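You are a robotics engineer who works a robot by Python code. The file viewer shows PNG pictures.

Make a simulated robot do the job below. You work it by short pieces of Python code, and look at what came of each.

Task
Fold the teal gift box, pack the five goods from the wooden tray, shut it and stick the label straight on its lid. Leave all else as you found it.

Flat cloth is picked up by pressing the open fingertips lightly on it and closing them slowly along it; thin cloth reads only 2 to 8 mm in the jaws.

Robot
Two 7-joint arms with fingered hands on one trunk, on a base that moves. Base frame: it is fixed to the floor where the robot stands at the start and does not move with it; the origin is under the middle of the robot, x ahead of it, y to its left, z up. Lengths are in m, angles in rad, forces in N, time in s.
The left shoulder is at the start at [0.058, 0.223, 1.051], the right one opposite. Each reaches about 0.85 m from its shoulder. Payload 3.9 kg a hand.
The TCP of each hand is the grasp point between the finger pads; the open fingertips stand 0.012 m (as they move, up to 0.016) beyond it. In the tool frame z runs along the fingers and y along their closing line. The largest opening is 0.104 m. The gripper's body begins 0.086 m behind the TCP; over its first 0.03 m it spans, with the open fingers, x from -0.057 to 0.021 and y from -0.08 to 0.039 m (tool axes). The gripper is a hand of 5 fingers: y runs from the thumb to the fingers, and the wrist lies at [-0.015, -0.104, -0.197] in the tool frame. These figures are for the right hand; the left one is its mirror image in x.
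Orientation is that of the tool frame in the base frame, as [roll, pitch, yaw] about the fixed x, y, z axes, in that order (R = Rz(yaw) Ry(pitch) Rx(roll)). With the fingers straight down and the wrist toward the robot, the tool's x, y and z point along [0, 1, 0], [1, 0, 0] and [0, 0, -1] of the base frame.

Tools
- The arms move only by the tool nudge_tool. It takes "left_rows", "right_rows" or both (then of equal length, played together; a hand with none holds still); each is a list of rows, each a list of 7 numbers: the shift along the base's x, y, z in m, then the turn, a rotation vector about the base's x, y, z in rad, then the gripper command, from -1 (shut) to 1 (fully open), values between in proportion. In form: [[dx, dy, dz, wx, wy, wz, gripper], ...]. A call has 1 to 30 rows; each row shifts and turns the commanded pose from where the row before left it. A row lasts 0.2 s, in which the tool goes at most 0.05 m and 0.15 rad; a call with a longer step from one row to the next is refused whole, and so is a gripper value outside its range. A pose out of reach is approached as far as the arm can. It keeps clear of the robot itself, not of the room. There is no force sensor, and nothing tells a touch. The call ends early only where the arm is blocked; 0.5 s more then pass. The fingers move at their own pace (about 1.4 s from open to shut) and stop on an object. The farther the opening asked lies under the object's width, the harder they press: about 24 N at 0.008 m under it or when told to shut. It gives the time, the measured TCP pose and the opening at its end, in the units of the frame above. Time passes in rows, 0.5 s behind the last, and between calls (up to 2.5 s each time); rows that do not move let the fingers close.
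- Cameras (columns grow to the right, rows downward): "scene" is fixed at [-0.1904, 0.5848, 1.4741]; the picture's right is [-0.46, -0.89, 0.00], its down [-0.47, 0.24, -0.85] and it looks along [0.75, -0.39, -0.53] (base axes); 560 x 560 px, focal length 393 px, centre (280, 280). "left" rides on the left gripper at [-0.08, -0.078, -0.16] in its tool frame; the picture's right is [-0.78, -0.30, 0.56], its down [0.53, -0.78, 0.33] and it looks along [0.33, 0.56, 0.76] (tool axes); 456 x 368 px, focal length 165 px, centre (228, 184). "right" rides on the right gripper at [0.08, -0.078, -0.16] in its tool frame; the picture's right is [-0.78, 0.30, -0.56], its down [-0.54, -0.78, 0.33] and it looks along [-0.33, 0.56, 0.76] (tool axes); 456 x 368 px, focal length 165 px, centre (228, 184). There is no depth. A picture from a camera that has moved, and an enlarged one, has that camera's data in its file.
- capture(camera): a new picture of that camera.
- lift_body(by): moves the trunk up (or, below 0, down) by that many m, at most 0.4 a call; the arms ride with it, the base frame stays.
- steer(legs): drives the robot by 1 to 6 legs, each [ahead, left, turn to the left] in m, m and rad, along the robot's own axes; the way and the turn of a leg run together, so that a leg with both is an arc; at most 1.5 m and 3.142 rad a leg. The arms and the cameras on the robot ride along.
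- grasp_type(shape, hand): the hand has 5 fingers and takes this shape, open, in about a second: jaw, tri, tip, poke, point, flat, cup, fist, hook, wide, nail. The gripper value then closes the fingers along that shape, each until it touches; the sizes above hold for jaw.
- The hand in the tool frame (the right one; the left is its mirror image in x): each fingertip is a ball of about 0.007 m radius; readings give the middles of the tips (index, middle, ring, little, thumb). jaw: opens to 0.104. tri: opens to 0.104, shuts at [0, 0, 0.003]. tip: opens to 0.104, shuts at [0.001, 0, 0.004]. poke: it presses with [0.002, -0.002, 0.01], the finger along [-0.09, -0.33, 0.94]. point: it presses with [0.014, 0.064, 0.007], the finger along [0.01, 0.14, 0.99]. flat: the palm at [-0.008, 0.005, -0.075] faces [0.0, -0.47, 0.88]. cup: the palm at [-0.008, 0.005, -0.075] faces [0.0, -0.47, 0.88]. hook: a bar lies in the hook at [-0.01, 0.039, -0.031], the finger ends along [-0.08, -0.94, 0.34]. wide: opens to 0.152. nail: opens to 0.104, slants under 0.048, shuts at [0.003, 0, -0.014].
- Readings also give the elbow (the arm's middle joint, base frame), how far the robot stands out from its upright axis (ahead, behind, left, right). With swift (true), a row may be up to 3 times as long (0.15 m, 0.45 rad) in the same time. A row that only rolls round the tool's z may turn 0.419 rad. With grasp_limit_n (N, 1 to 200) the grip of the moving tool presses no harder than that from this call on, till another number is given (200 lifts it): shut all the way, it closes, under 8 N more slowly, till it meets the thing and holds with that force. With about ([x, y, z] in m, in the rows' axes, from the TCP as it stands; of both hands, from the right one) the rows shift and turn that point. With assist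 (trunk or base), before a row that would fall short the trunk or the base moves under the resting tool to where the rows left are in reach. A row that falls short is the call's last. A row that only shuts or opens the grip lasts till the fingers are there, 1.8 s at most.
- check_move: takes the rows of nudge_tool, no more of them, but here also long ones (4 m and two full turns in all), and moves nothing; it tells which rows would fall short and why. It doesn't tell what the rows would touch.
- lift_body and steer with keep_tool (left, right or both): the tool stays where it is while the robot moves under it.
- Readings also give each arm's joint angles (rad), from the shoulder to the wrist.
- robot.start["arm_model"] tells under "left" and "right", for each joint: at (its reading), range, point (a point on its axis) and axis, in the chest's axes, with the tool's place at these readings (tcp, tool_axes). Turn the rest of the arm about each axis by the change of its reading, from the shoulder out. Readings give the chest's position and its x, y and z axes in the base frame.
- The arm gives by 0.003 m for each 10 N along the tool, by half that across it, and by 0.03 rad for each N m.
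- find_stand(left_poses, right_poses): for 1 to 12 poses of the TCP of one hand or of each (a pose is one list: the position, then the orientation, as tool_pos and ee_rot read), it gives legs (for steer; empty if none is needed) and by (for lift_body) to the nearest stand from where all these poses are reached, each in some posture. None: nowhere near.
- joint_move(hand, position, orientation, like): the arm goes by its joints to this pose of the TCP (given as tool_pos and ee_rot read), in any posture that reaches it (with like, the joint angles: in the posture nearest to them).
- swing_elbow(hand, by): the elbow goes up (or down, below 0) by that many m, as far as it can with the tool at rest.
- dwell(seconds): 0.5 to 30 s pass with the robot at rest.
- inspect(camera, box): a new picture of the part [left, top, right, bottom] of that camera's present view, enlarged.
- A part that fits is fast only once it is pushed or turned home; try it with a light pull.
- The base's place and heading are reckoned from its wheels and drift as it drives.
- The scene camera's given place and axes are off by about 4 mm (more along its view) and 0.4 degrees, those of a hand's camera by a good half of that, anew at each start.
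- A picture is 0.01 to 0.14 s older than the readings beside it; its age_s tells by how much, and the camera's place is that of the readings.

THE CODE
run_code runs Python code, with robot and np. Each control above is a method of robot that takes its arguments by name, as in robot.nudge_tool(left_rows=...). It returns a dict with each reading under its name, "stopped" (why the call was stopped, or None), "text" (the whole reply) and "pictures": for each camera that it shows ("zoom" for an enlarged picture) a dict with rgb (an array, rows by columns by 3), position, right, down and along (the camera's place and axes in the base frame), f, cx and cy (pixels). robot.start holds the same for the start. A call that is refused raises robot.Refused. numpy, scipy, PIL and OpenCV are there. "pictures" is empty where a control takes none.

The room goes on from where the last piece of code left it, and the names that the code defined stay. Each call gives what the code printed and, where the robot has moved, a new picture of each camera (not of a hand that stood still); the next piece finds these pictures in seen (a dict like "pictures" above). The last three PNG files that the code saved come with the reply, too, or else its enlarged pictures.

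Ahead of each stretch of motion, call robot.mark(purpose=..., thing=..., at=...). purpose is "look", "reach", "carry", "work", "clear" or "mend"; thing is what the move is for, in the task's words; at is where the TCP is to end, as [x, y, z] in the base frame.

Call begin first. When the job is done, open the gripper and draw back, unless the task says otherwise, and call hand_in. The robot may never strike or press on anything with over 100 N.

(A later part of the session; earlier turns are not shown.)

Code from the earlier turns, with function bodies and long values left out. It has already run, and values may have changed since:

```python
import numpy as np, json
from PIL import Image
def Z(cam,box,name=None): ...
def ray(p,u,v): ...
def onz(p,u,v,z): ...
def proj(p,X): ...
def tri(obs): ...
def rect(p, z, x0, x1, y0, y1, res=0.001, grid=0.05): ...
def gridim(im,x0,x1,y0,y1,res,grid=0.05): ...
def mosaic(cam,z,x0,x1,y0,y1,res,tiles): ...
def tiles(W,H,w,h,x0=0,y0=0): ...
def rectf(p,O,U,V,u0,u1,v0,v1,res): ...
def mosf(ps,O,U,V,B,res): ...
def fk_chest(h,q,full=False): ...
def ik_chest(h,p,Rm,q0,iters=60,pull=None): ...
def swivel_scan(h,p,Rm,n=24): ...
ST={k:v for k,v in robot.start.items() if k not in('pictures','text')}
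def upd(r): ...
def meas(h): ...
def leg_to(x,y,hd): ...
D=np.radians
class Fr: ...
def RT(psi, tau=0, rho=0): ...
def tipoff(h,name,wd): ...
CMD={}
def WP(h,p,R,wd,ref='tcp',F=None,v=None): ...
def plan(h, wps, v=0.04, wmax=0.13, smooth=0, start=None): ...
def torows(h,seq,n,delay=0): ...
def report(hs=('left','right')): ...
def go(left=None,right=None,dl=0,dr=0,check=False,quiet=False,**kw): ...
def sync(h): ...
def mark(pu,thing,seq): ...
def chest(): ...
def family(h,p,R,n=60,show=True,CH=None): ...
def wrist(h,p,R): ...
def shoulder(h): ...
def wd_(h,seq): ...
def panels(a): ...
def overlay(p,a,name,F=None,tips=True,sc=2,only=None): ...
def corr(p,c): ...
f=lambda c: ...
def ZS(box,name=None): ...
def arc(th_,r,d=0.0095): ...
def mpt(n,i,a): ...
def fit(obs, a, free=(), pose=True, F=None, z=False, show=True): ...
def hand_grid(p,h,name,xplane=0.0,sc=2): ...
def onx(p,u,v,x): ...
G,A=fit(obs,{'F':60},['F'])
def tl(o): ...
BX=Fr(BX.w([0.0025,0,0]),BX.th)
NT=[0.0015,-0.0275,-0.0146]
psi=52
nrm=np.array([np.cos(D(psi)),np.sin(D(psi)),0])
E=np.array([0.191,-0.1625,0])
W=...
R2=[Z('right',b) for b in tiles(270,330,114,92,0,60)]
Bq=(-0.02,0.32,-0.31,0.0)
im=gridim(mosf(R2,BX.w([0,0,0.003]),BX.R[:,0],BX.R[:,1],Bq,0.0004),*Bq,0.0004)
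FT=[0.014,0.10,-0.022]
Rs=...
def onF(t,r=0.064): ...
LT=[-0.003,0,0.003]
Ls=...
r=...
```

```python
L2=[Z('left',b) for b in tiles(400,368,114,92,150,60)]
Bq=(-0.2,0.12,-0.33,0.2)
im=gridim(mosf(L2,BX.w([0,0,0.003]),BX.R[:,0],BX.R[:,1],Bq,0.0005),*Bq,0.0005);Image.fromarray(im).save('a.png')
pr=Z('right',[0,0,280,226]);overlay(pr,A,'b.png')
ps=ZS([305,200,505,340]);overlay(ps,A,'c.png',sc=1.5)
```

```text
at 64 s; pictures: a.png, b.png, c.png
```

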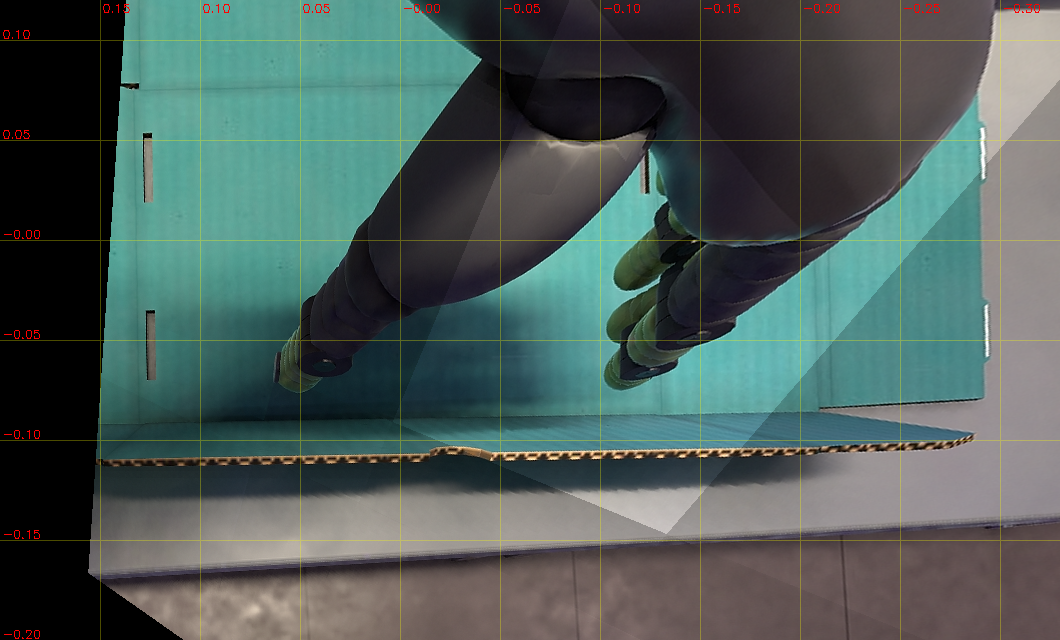

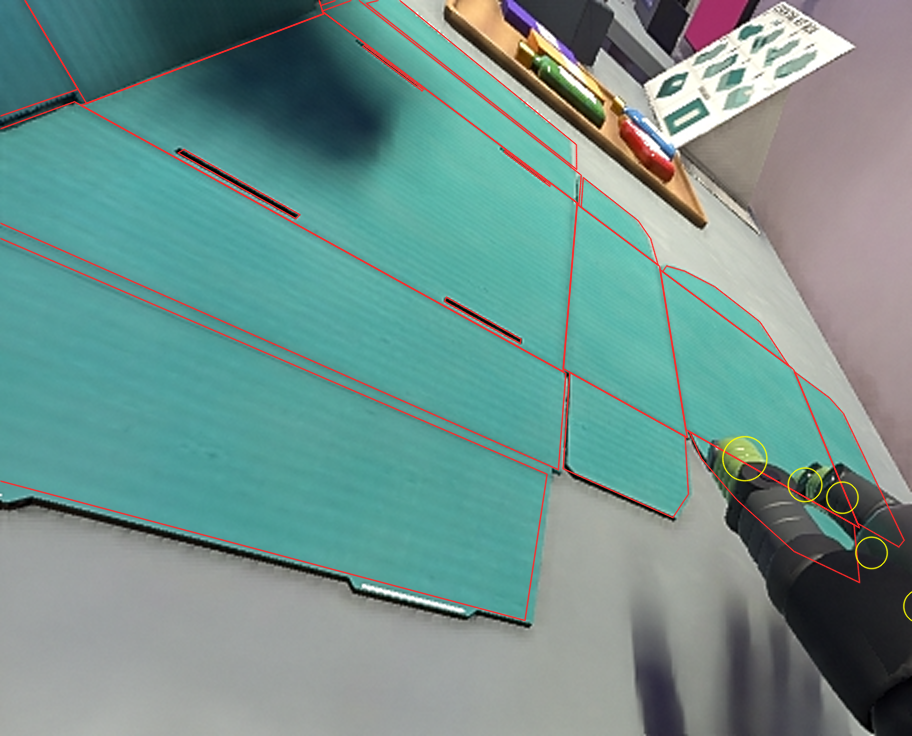

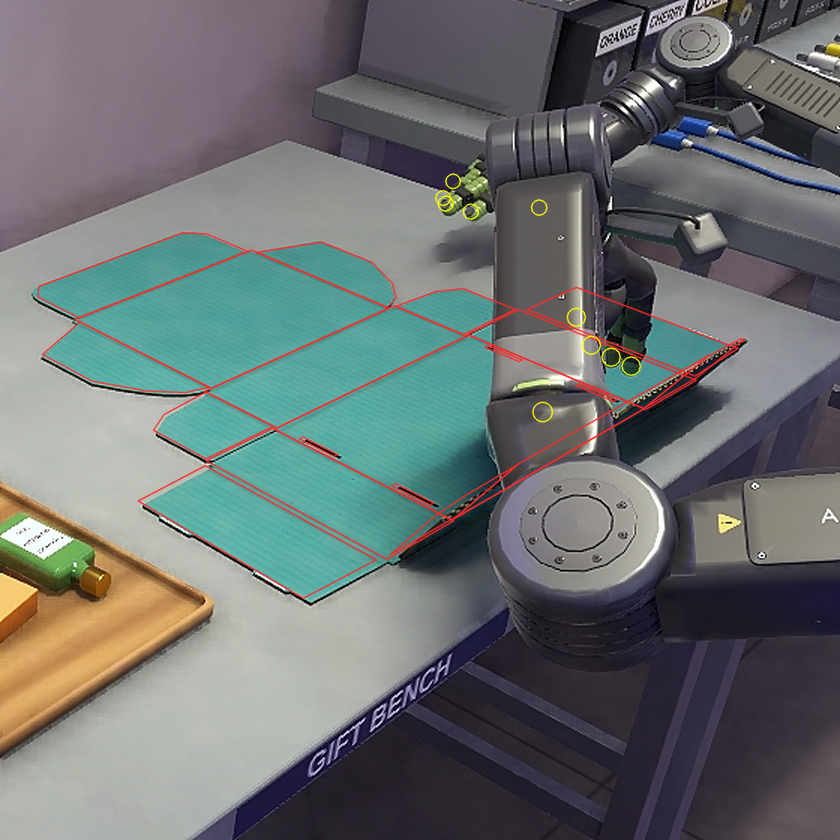

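```python
BX=Fr(BX.w([-0.003,0.001,0]),BX.th+D(0.8))
BN=Fr(BX.w([-0.095,0,0]),BX.th+D(2.5))
W=[WP('left',onF(t),RT(-87,0),0.104,LT,v=0.008) for t in (57,50,43,38)]
W+=[WP('left',onF(38),RT(-87,0),0.104,LT,F=BN,v=0.012)]
Ls=plan('left',W,smooth=1);wd_('left',Ls)
r=go(Ls,check=True)
if 'every row' in r['text']:
    mark('work','draw the teal gift box blank to the table edge by its front wall',Ls);go(Ls)
    ps=ZS([305,200,505,340]);overlay(ps,{'F':38},'a.png',F=BN,sc=1.5)
    pr=Z('right',[0,0,280,226]);overlay(pr,{'F':38},'b.png',F=BN)
```

```text
left wrist dist [0.446 0.439 0.432 0.426 0.419 0.411 0.4   0.389 0.377 0.365 0.353 0.342
 0.33  0.318]
14 rows: every row is in reach
left fingertips at the last pose, as now bent (base frame): [[0.416, -0.473, 0.849], [0.433, -0.47, 0.848], [0.449, -0.466, 0.851], [0.463, -0.459, 0.871], [0.388, -0.361, 0.85]]
left tcp [-0.2201 -0.0079  0.0511] err mm [ 0.6 -2.5 -0.2] rot deg [ 0.   0.2 -0. ] w 0.0939 elbow [-0.31   0.351  0.108] q [1.18, 0.583, -0.946, 2.218, 1.463, -1.428, -0.169]
    idx [-0.221  -0.066   0.0486] mid [-0.2035 -0.0663  0.0469] thumb [-0.2264  0.0497  0.049 ]
right tcp [ 0.1459 -0.3134  0.0176] err mm [-0.7  2.5 -0.6] rot deg [ 0.2 -0.1  0.2] w 0.0962 elbow [-0.2   -0.447  0.141] q [1.248, 0.661, -0.529, 0.764, 1.688, -1.391, -1.248]
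    idx [ 0.164  -0.2303  0.0712] mid [ 0.1897 -0.2289  0.0691] thumb [ 0.1207 -0.2627  0.0791]
t 68.4 chest [0.1104, -0.5502, 1.0568]
at 69 s; pictures: scene, left, a.png, b.png
```

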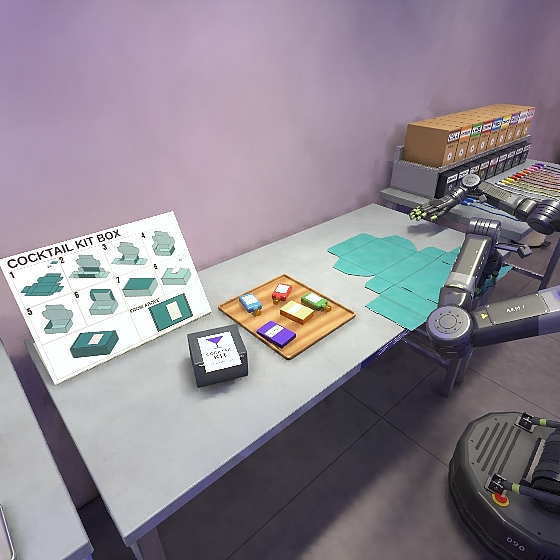

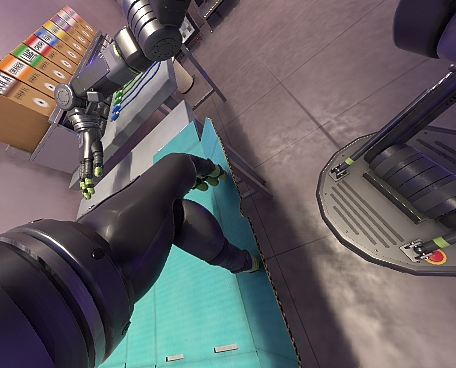

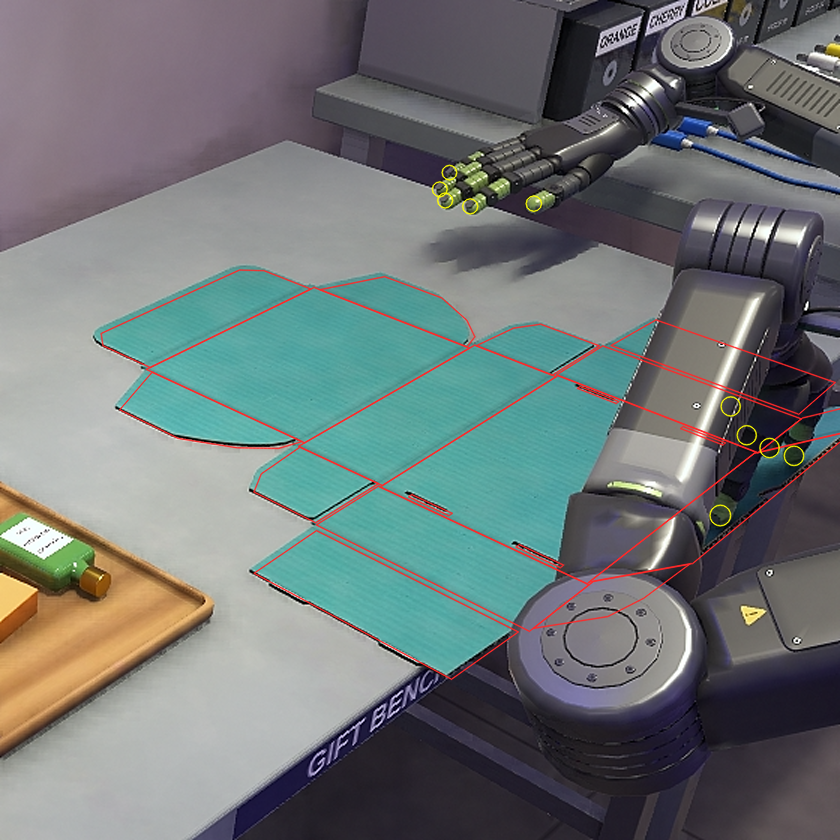

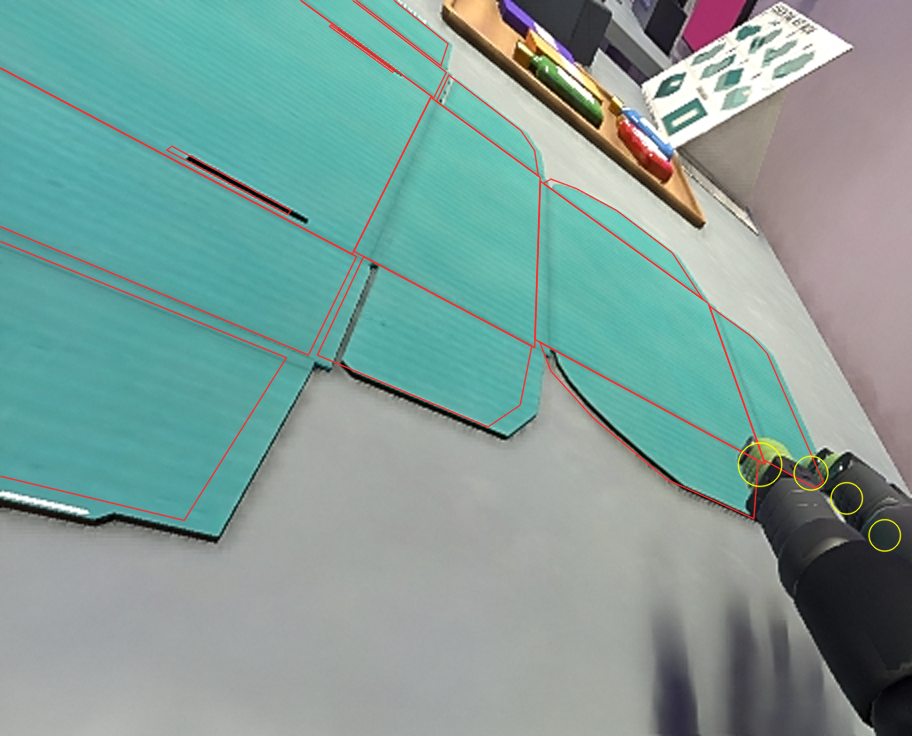

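```python
BX=Fr(BN.w([0.006,-0.002,0]),BN.th)
TH=[0.0462,0.0529,-0.0449]
print(BX.b(meas('left')[0]))
W=[WP('left',onF(t,0.068)+[0,0.001,0],RT(-87,0),0.104,LT,v=0.008) for t in (25,12,0,-10)]
Ls=plan('left',W,smooth=1);wd_('left',Ls)
Rs=plan('right',[WP('right',[0.135,-0.268,0.030],RT(80,22),0.104,TH,v=0.02)]);wd_('right',Rs)
r=go(Ls,Rs,check=True)
if 'every row' in r['text']:
    mark('work','tip up the back wall of the teal gift box by pressing its front wall',Ls);go(Ls,Rs)
    ps=ZS([305,200,525,350]);overlay(ps,{'F':0},'a.png',sc=1.5)
    pr=Z('right',[0,0,340,270]);overlay(pr,{'F':0},'b.png')
```

```text
[-0.13133051 -0.00040889  0.0511    ]
left wrist dist [0.315 0.312 0.309 0.307 0.306 0.307 0.307]
right wrist dist [0.602 0.601 0.602 0.603]
7 rows: every row is in reach
left fingertips at the last pose, as now bent (base frame): [[0.401, -0.479, 0.8], [0.417, -0.475, 0.798], [0.434, -0.471, 0.801], [0.447, -0.464, 0.821], [0.372, -0.37, 0.801]]
right fingertips at the last pose, as now bent (base frame): [[0.76, -0.564, 0.828], [0.782, -0.551, 0.826], [0.805, -0.558, 0.827], [0.829, -0.583, 0.83], [0.734, -0.611, 0.833]]
left tcp [-0.1476  0.002   0.004 ] err mm [0.6 0.9 2.4] rot deg [-0.3  0.   0. ] w 0.0964 elbow [-0.238  0.374  0.086] q [1.052, 0.634, -1.007, 2.258, 1.344, -1.346, -0.216]
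    idx [-0.151  -0.056   0.0018] mid [-0.133  -0.0574  0.0003] thumb [-0.1512  0.0604  0.0024]
right tcp [ 0.1727 -0.3086 -0.0331] err mm [-2.2 -0.8 -1.7] rot deg [ 0.2 -0.   0.1] w 0.0962 elbow [-0.142 -0.441  0.117] q [1.127, 0.658, -0.515, 0.752, 1.815, -1.508, -1.491]
    idx [ 0.1744 -0.2275  0.0262] mid [ 0.1994 -0.2213  0.0248] thumb [ 0.1378 -0.2678  0.031 ]
t 73.0 chest [0.1091, -0.5501, 1.0578]
at 74 s; pictures: scene, right, left, a.png, b.png
```

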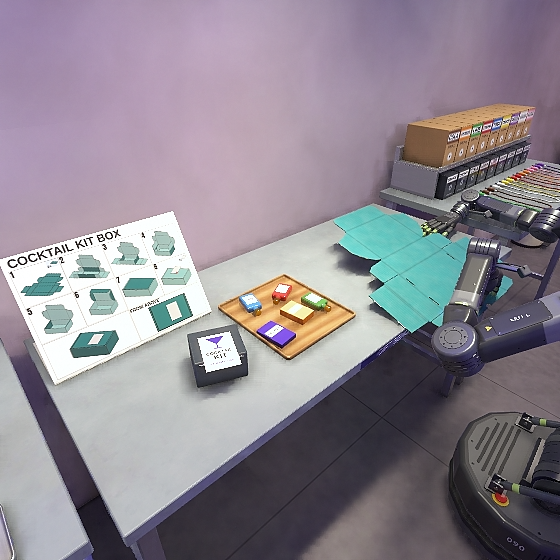

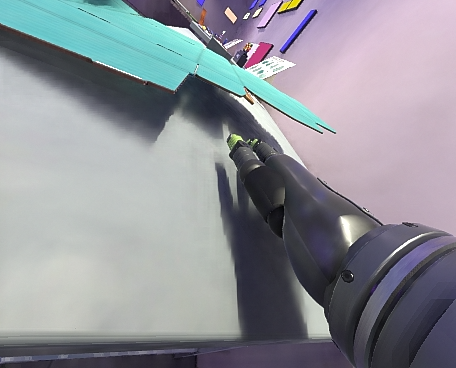

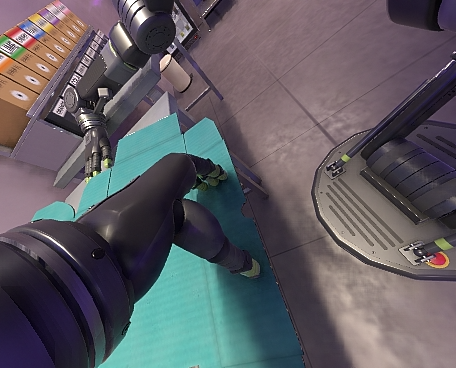

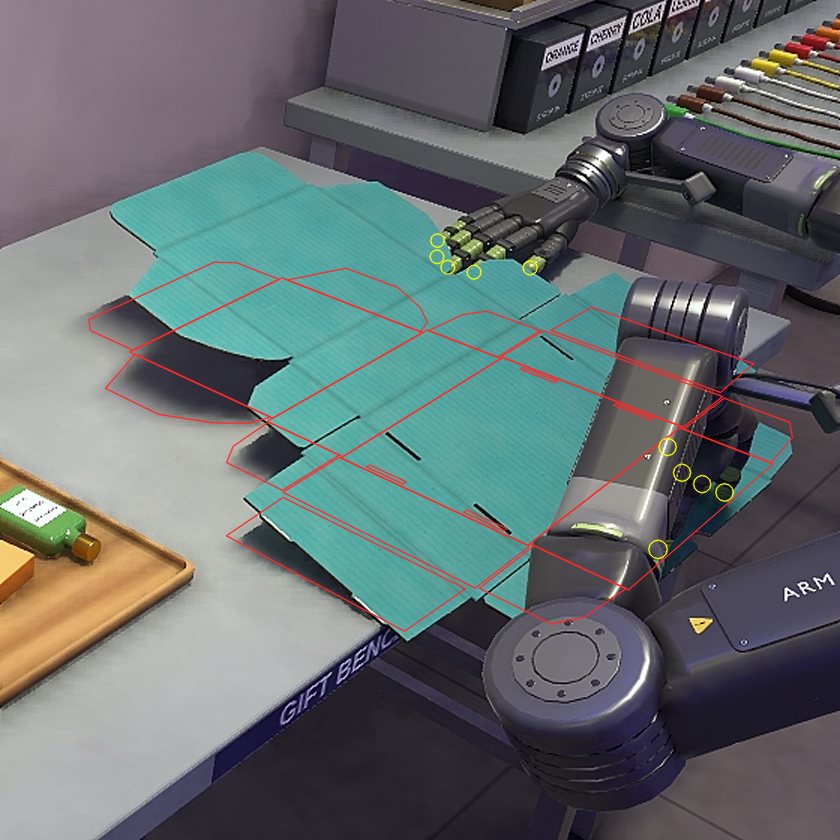

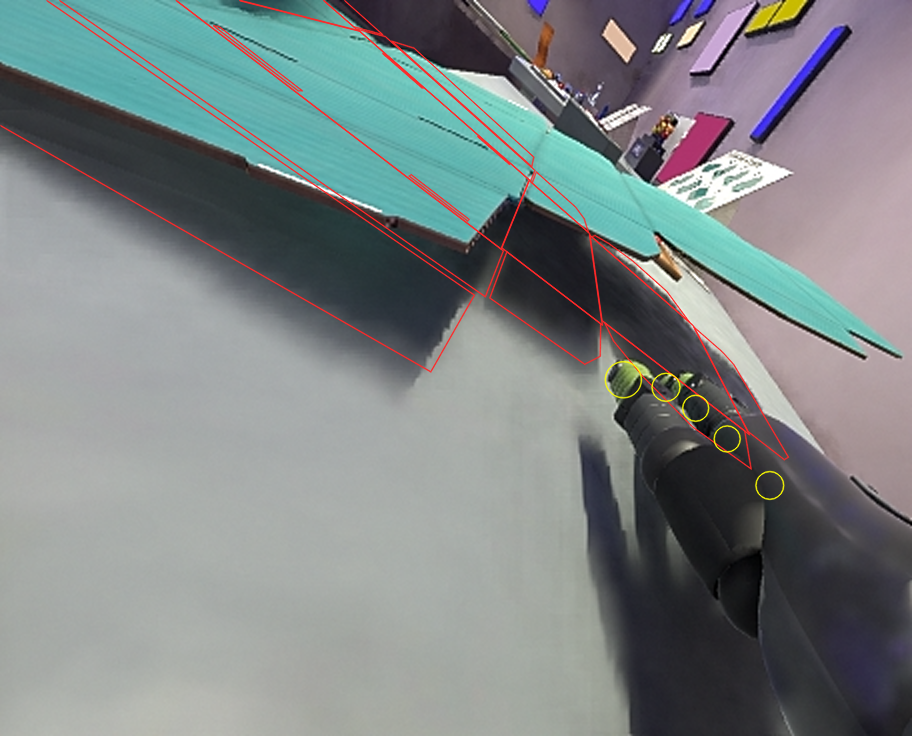

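```python
Rs=plan('right',[WP('right',[0.140,-0.095,0.028],RT(85,22),0.104,TH,v=0.03)]);wd_('right',Rs)
W=[WP('left',onF(t,0.068)+[0,0.001,0],RT(-87,0),0.104,LT,v=0.014) for t in (10,25,40,55)]
W+=[WP('left',[-0.09,0,0.085],RT(-82,0,4),0.104,v=0.02),WP('left',[-0.028,-0.005,0.045],RT(-70,0,12),0.104,v=0.025)]
Ls=plan('left',W,smooth=1);wd_('left',Ls)
r=go(Ls,Rs,dl=len(Rs),check=True)
if 'every row' in r['text']:
    mark('reach','back wall of the teal gift box, from underneath',Rs);go(Ls,Rs,dl=len(Rs))
    ps=ZS([305,200,525,350]);overlay(ps,{'F':55,'B':30},'a.png',sc=1.5)
    pl=Z('left',[0,0,456,368]);overlay(pl,{'F':55,'B':30},'b.png')
```

```text
right wrist dist [0.598 0.594 0.591 0.59  0.59  0.591]
left wrist dist [0.309 0.31  0.315 0.323 0.334 0.34  0.342 0.346 0.351 0.359]
16 rows: every row is in reach
left fingertips at the last pose, as now bent (base frame): [[0.536, -0.45, 0.843], [0.55, -0.441, 0.844], [0.564, -0.433, 0.851], [0.571, -0.424, 0.873], [0.474, -0.349, 0.844]]
right fingertips at the last pose, as now bent (base frame): [[0.719, -0.392, 0.826], [0.739, -0.377, 0.824], [0.763, -0.383, 0.826], [0.788, -0.405, 0.828], [0.697, -0.442, 0.831]]
left tcp [-0.0286 -0.0068  0.0435] err mm [-0.6 -1.8 -1.5] rot deg [-0.   0.4 -0.2] w 0.0965 elbow [-0.187  0.342  0.117] q [1.229, 0.504, -1.018, 2.073, 1.091, -1.374, -0.045]
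    idx [-0.0144 -0.0631  0.0397] mid [ 0.0024 -0.058   0.0417] thumb [-0.0492  0.05    0.041 ]
right tcp [ 0.1838 -0.1295 -0.0328] err mm [0.6 1.6 0.6] rot deg [ 0.2  0.  -0.2] w 0.0962 elbow [-0.114 -0.365  0.096] q [1.154, 0.412, -0.613, 0.881, 1.709, -1.33, -1.295]
    idx [ 0.179  -0.0485  0.0265] mid [ 0.2033 -0.0403  0.0251] thumb [ 0.1457 -0.0917  0.0313]
t 79.4 chest [0.1107, -0.5501, 1.0572]
at 80 s; pictures: scene, right, left, a.png, b.png
```

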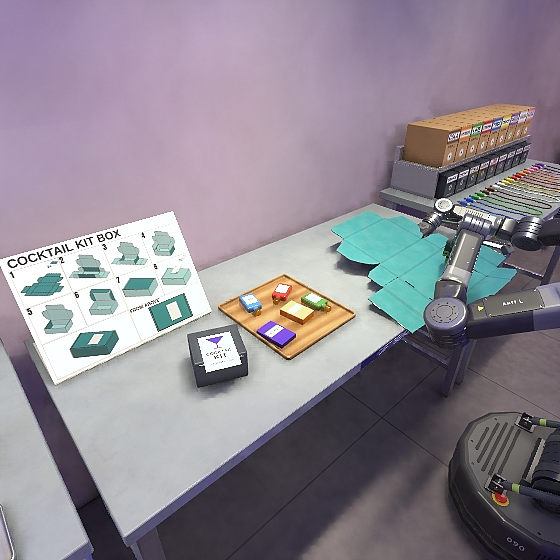

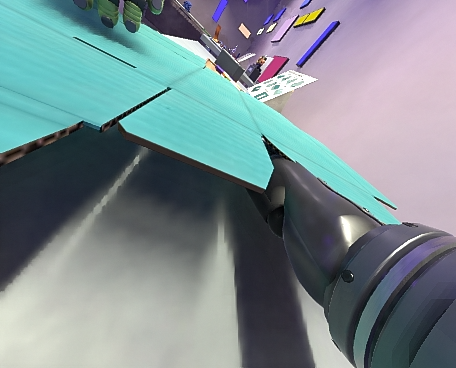

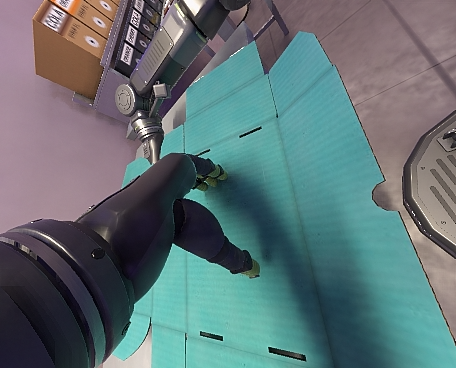

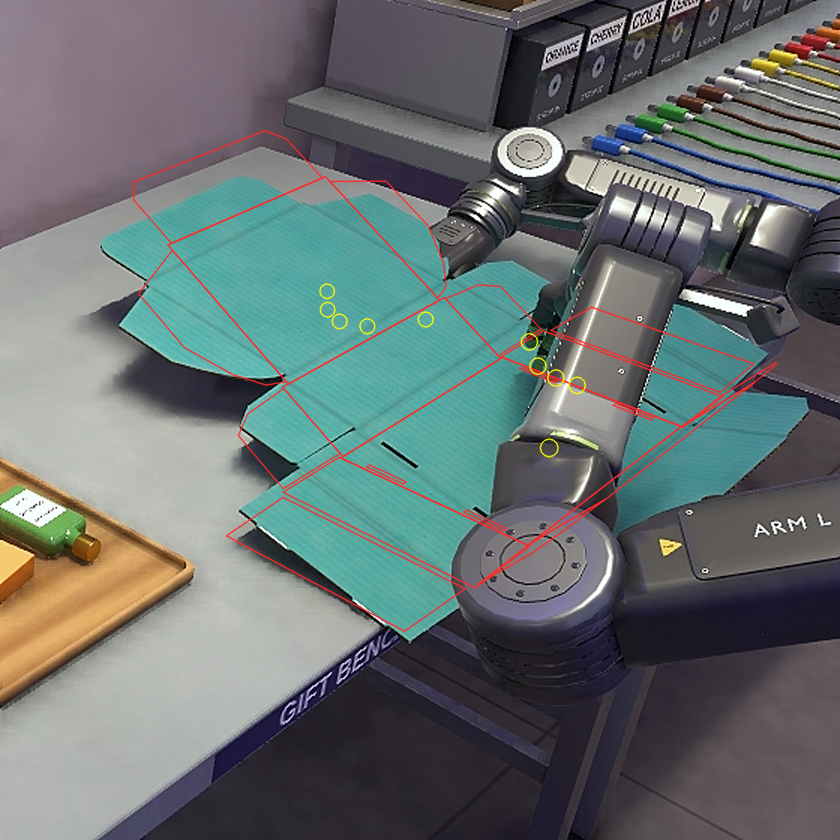

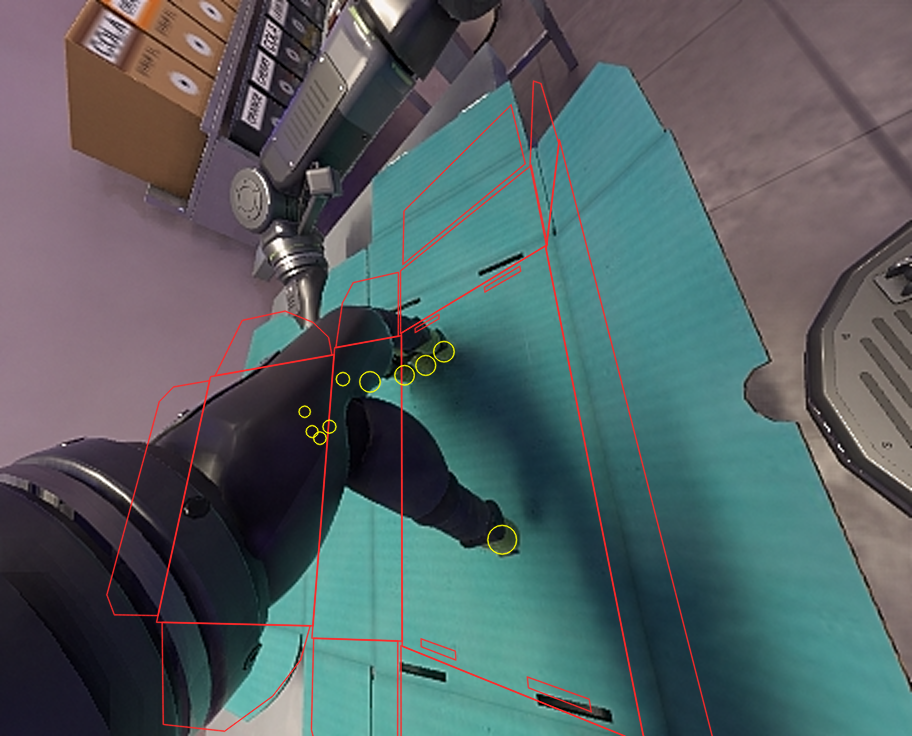

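```python
Ls=plan('left',[WP('left',[-0.022,-0.005,0.028],RT(-70,0,12),0.104,v=0.008),WP('left',[-0.022,-0.005,0.0085],RT(-70,0,12),0.104,v=0.005)])
mark('work','hold the base of the teal gift box down',Ls);go(Ls)
ps=ZS([305,170,525,350]);overlay(ps,{'F':30,'B':35},'a.png',sc=1.5)
pl=Z('left',[0,0,456,368]);overlay(pl,{'F':30,'B':35},'b.png')
pr=Z('right',[0,0,456,368]);overlay(pr,{'F':30,'B':35},'c.png')
```

```text
left tcp [-0.0215 -0.0069  0.0167] err mm [ 0.5 -1.9  8.2] rot deg [-1.6 -0.6 -0.2] w 0.0961 elbow [-0.202  0.343  0.099] q [1.159, 0.527, -1.033, 2.049, 1.037, -1.283, -0.096]
    idx [-0.0073 -0.0633  0.0147] mid [ 0.0095 -0.0582  0.0169] thumb [-0.042   0.0498  0.0123]
right tcp [ 0.1832 -0.1301 -0.0334] err mm [0.  1.1 0. ] rot deg [ 0.4 -0.1 -0.3] w 0.0962 elbow [-0.115 -0.365  0.095] q [1.154, 0.408, -0.613, 0.873, 1.71, -1.33, -1.306]
    idx [ 0.1785 -0.0493  0.0262] mid [ 0.2028 -0.0411  0.0249] thumb [ 0.1451 -0.0924  0.0308]
t 82.0 chest [0.1099, -0.5506, 1.056]
at 83 s; pictures: scene, left, a.png, b.png, c.png
```

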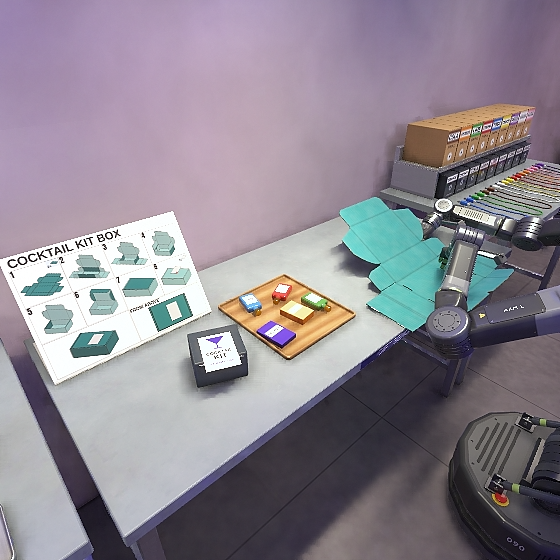

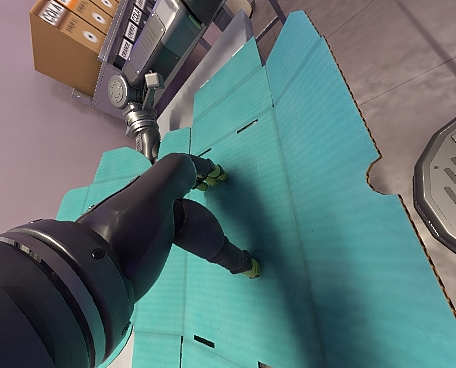

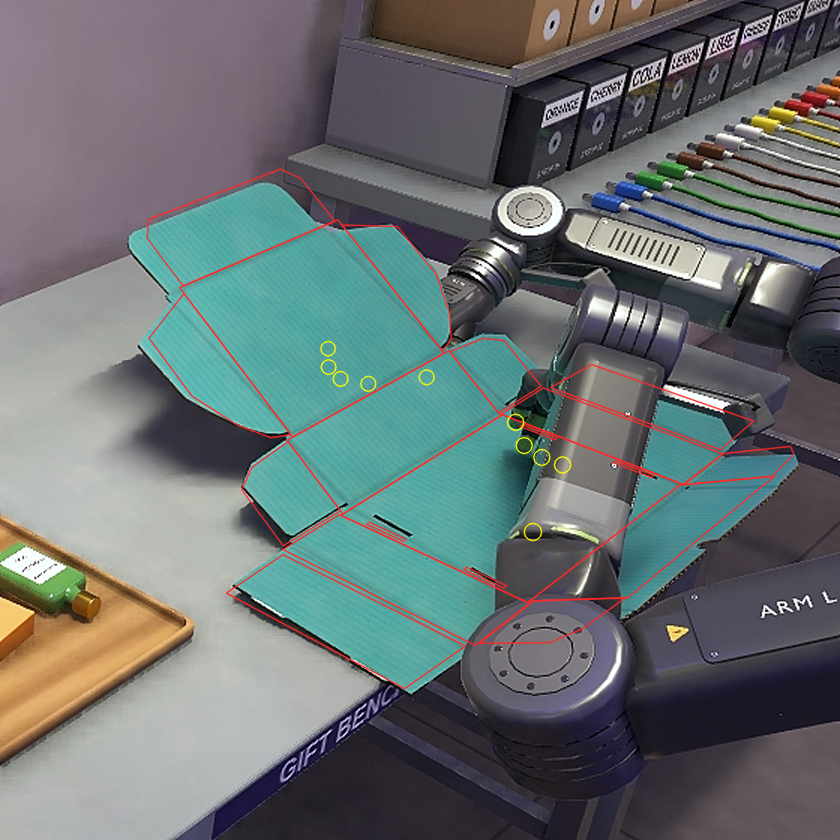

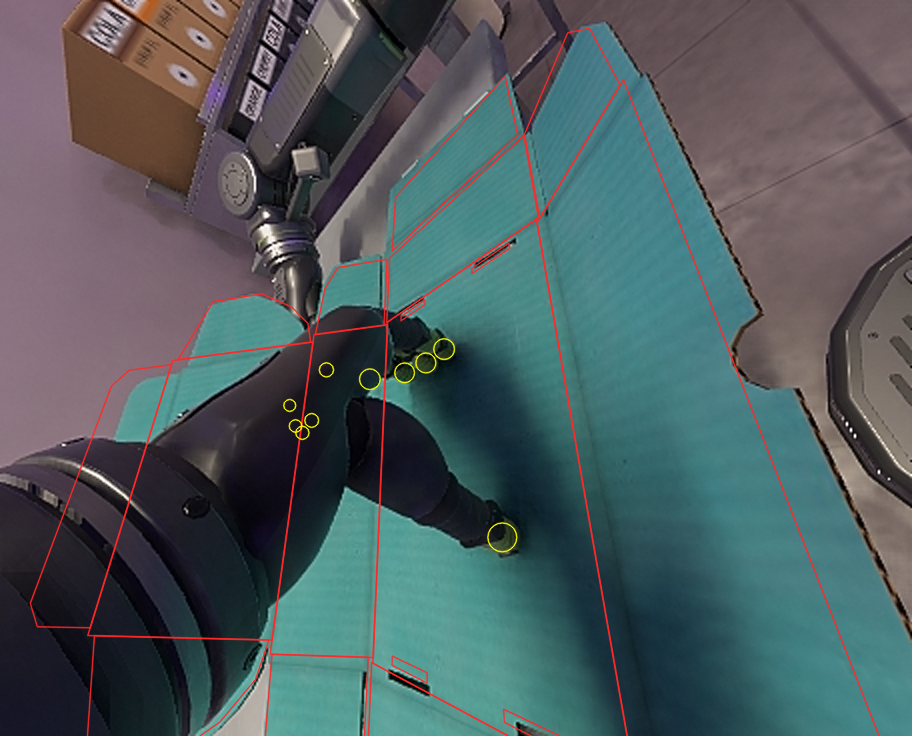

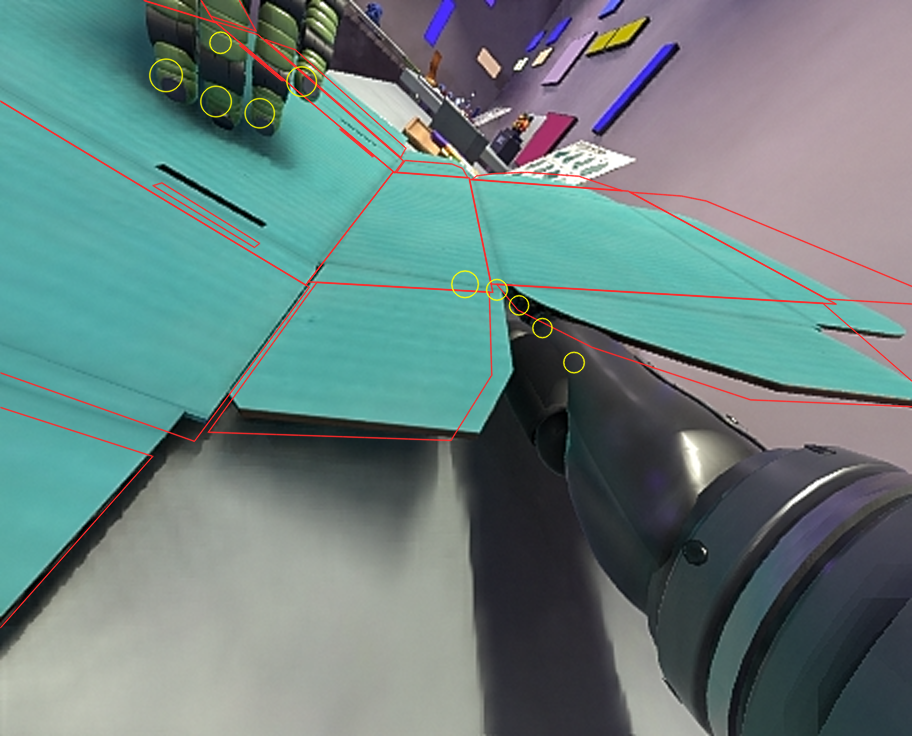

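```python
def onB(t,r=0.060,d=0.011,v=-0.093,u0=0.083):
    t=D(t);return np.array([u0+r*np.cos(t)+d*np.sin(t),v,0.003+r*np.sin(t)-d*np.cos(t)])
W=[WP('right',onB(t,u0=0.082),RT(85+(t-35)*0.04,22-(t-35)*0.06),0.104,TH,v=0.009) for t in (50,65,80,95,110)]
Rs=plan('right',W,smooth=1);wd_('right',Rs)
r=go(None,Rs,check=True)
if 'every row' in r['text']:
    mark('work','fold up the back wall of the teal gift box',Rs);go(None,Rs);print(ST['right_fingertips'])
    ps=ZS([305,140,545,350]);overlay(ps,{'F':30,'B':110},'a.png',sc=1.5)
    pl=Z('left',[0,0,456,368]);overlay(pl,{'F':30,'B':110},'b.png')
    pr=Z('right',[0,0,456,368]);overlay(pr,{'F':30,'B':110},'c.png')
```

```text
right wrist dist [0.584 0.579 0.573 0.567 0.56  0.553 0.545 0.538 0.531 0.523]
10 rows: every row is in reach
right fingertips at the last pose, as now bent (base frame): [[0.649, -0.406, 0.857], [0.669, -0.39, 0.855], [0.693, -0.394, 0.857], [0.72, -0.415, 0.861], [0.63, -0.455, 0.867]]
left tcp [-0.0205 -0.0055  0.0121] err mm [ 1.5 -0.5  3.6] rot deg [-0.8 -0.  -0.1] w 0.0956 elbow [-0.201  0.343  0.099] q [1.164, 0.518, -1.042, 2.042, 1.035, -1.299, -0.091]
    idx [-0.0063 -0.0619  0.0091] mid [ 0.0111 -0.0583  0.0116] thumb [-0.04    0.0509  0.0108]
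right tcp [ 0.1202 -0.1315  0.0049] err mm [3.5 0.  0.5] rot deg [ 0.   0.2 -0.2] w 0.0962 elbow [-0.141 -0.414  0.088] q [1.082, 0.569, -0.654, 1.318, 1.691, -1.342, -1.014]
    idx [ 0.1114 -0.0463  0.0575] mid [ 0.1353 -0.037   0.0552] thumb [ 0.0797 -0.0899  0.0683]
t 87.6 chest [0.1112, -0.5496, 1.0559]
[[0.0122, 0.0967, -0.0246], [-0.0113, 0.1058, -0.0194], [-0.0331, 0.0978, -0.0235], [-0.0555, 0.0754, -0.036], [0.0423, 0.0572, -0.0483]]
at 89 s; pictures: scene, right, left, a.png, b.png, c.png
```

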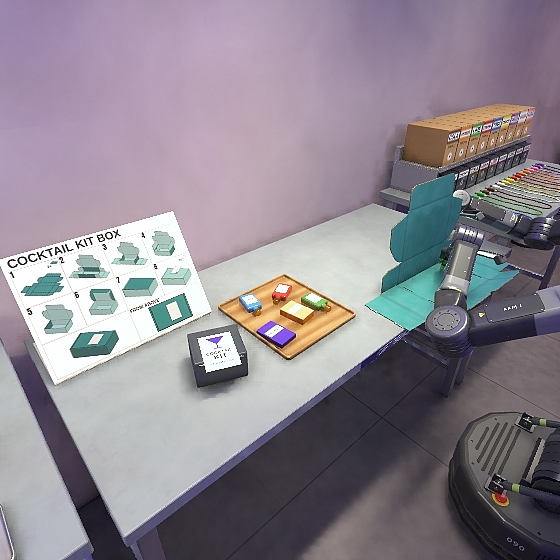

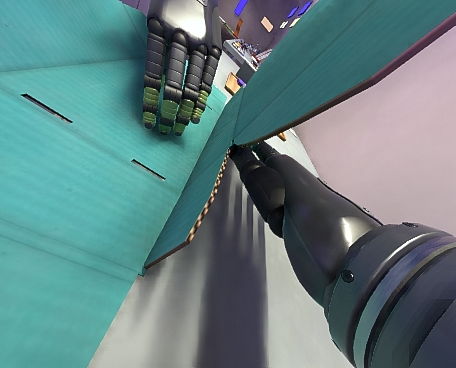

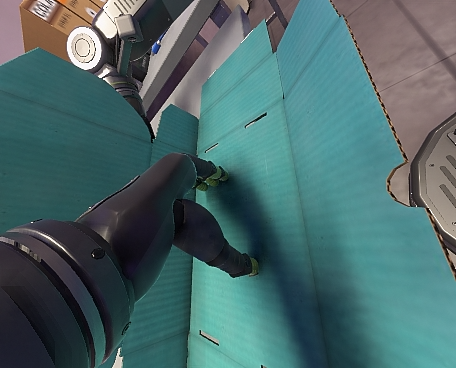

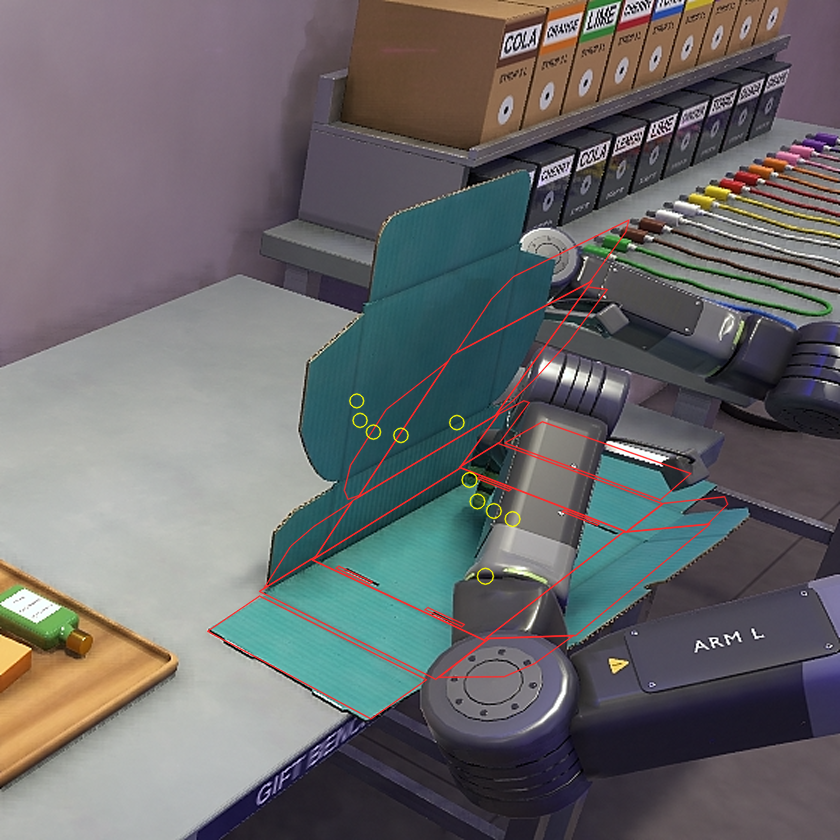

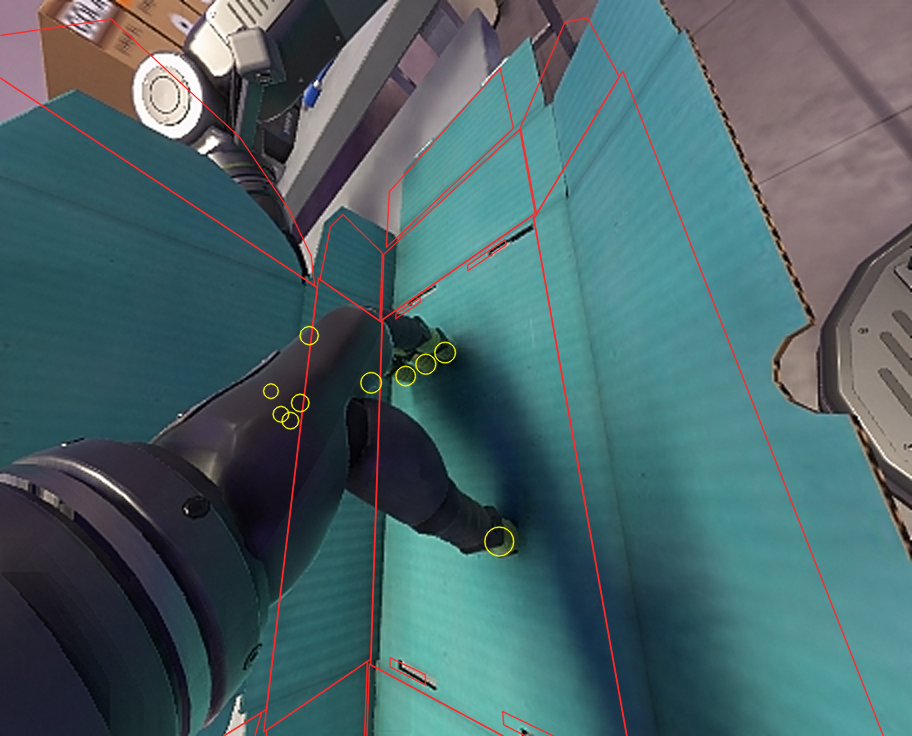

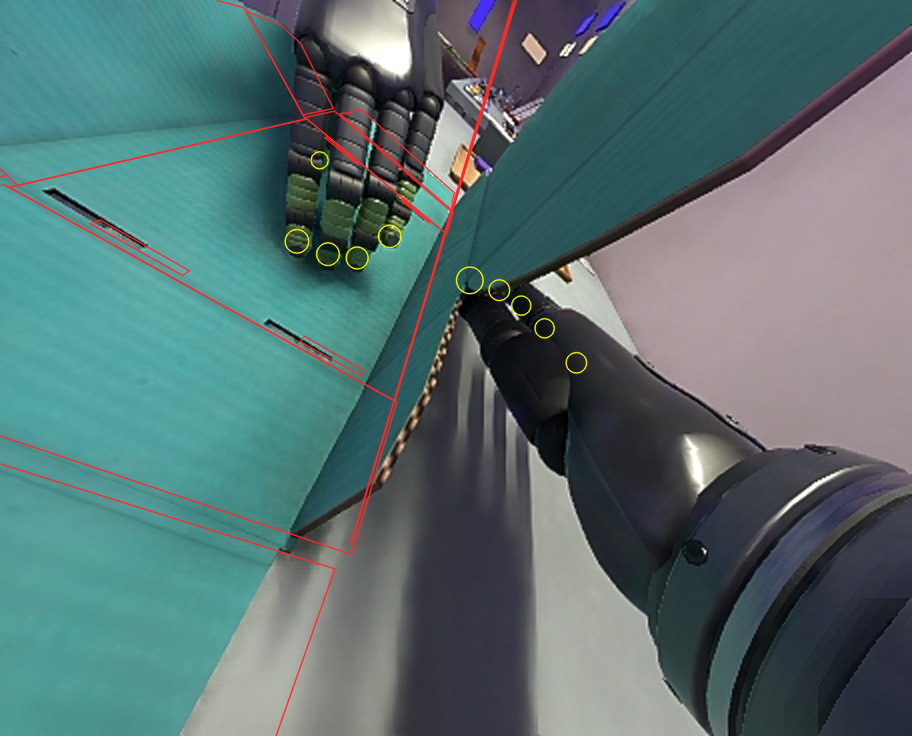

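```python
s=1.5
obs=[(ps,'slotL1','c',360/s,577/s),(ps,'slotL0','c',446/s,618/s),(ps,'IL',1,370/s,717/s),(ps,'IL',2,210/s,630/s),
 (pr,'slotR0','c',96/2,218/2),(pr,'slotR1','c',298/2,340/2),(pr,'SR',2,286/2,551/2),
 (pl,'slotR0','c',511/2,241/2),(pl,'slotR1','c',424/2,296/2),(pl,'slotL1','c',417/2,675/2),(pl,'F',3,682/2,33/2),(pl,'F',(2,3,0.5),826/2,366/2),
 (pr,'eBR',2,378/2,487/2),(pr,'B',3,465/2,290/2),(ps,'eBL',2,272/s,532/s),(ps,'lid',2,364/s,305/s),(pr,'fR',3,747/2,163/2)]
G,A=fit(obs,{'F':20,'B':88,'lid':0,'eBR':0},['F','B','lid','eBR'])
overlay(ps,A,'a.png',G,sc=1.5);overlay(pl,A,'b.png',G);overlay(pr,A,'c.png',G)
```

```text
shift [-0.0132 -0.      0.    ] turn -2.7 heading 11.42 {'F': np.float64(29.4), 'B': np.float64(85.1), 'lid': np.float64(3.3), 'eBR': np.float64(0.3)} res mm [ 2.1 -0.   4.2  2.7 -1.9  2.2 -0.1 -1.  -0.8 -0.7 -1.  -0.7  0.3 -1.9
 -2.   1.2 -2.3  0.4 -1.6 -3.4  0.6  1.3 -1.4  0.7  0.7 -1.2 -0.7  1.2
  0.5 -1.1 -0.6  0.6 -1.8  0. ]
at 89 s; pictures: a.png, b.png, c.png
```

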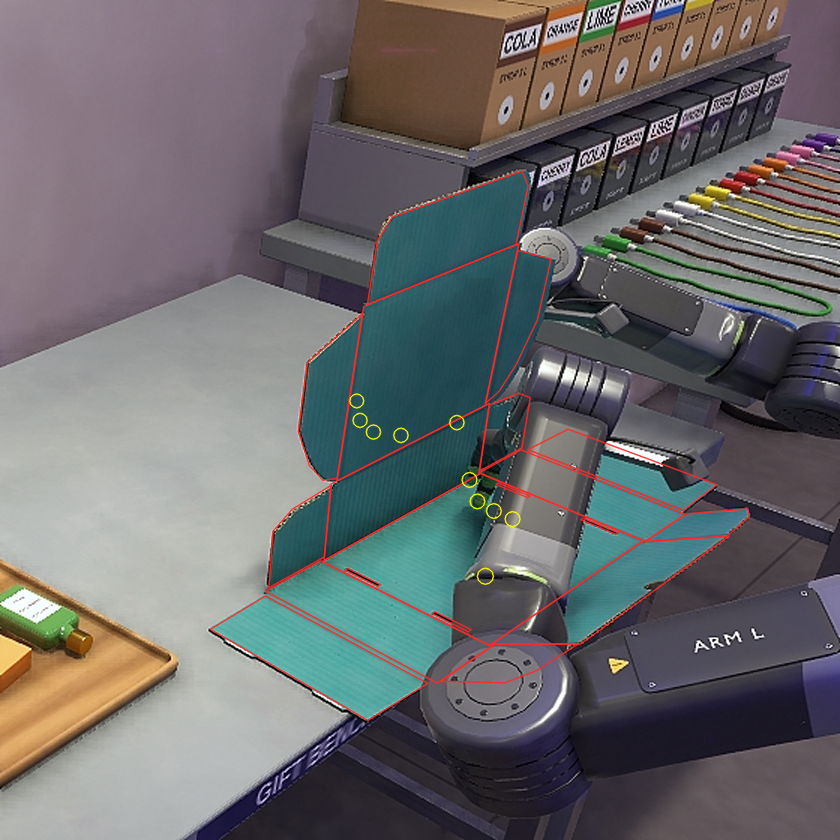

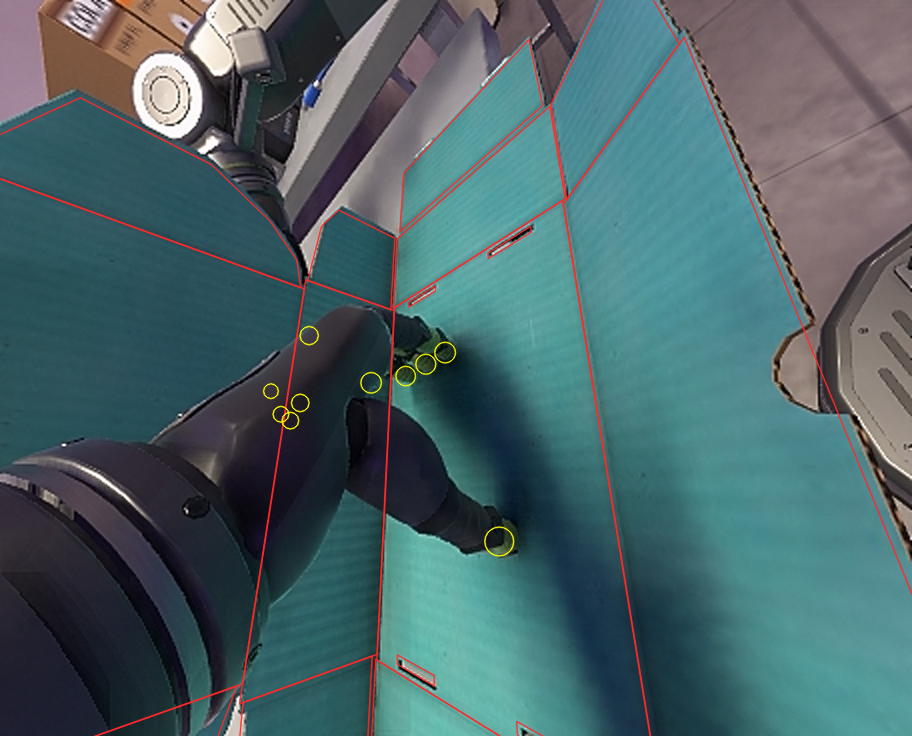

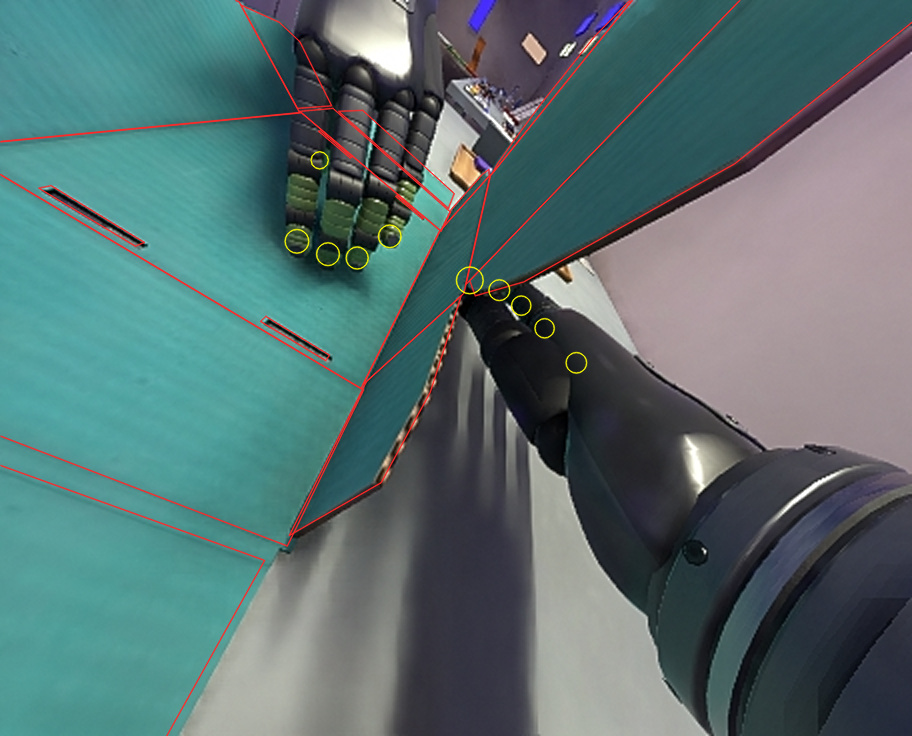

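```python
BX=G
print(BX.b(CMD['right'][0]+CMD['right'][1]@np.array(TH)))
W=[WP('right',onB(t),RT(88,20),0.104,TH,v=0.012) for t in (75,60,45,33)]
Rs=plan('right',W,smooth=1)
mark('clear','back wall of the teal gift box',Rs);go(None,Rs)
ps=ZS([305,140,545,350]);overlay(ps,{**A,'B':55},'a.png',sc=1.5)
pr=Z('right',[0,0,456,368]);overlay(pr,{**A,'B':55},'c.png')
```

```text
[ 0.08934997 -0.08883736  0.06314378]
left tcp [-0.0061 -0.0077  0.0138] err mm [ 2.4 -2.4  5.3] rot deg [-1.  -0.1  0.1] w 0.093 elbow [-0.2    0.334  0.099] q [1.166, 0.517, -1.04, 2.04, 1.037, -1.297, -0.089]
    idx [ 0.0107 -0.0585  0.0105] mid [ 0.0275 -0.0562  0.0135] thumb [-0.0286  0.0437  0.0113]
right tcp [ 0.184  -0.1281 -0.0331] err mm [-0.2  0.8  0.7] rot deg [ 0.2  0.1 -0. ] w 0.0962 elbow [-0.093 -0.389  0.088] q [1.108, 0.471, -0.634, 1.021, 1.7, -1.323, -1.22]
    idx [ 0.1748 -0.0455  0.0234] mid [ 0.1987 -0.036   0.0216] thumb [ 0.1438 -0.0907  0.0301]
t 90.6 chest [0.1112, -0.55, 1.0559]
at 91 s; pictures: scene, right, a.png, c.png
```

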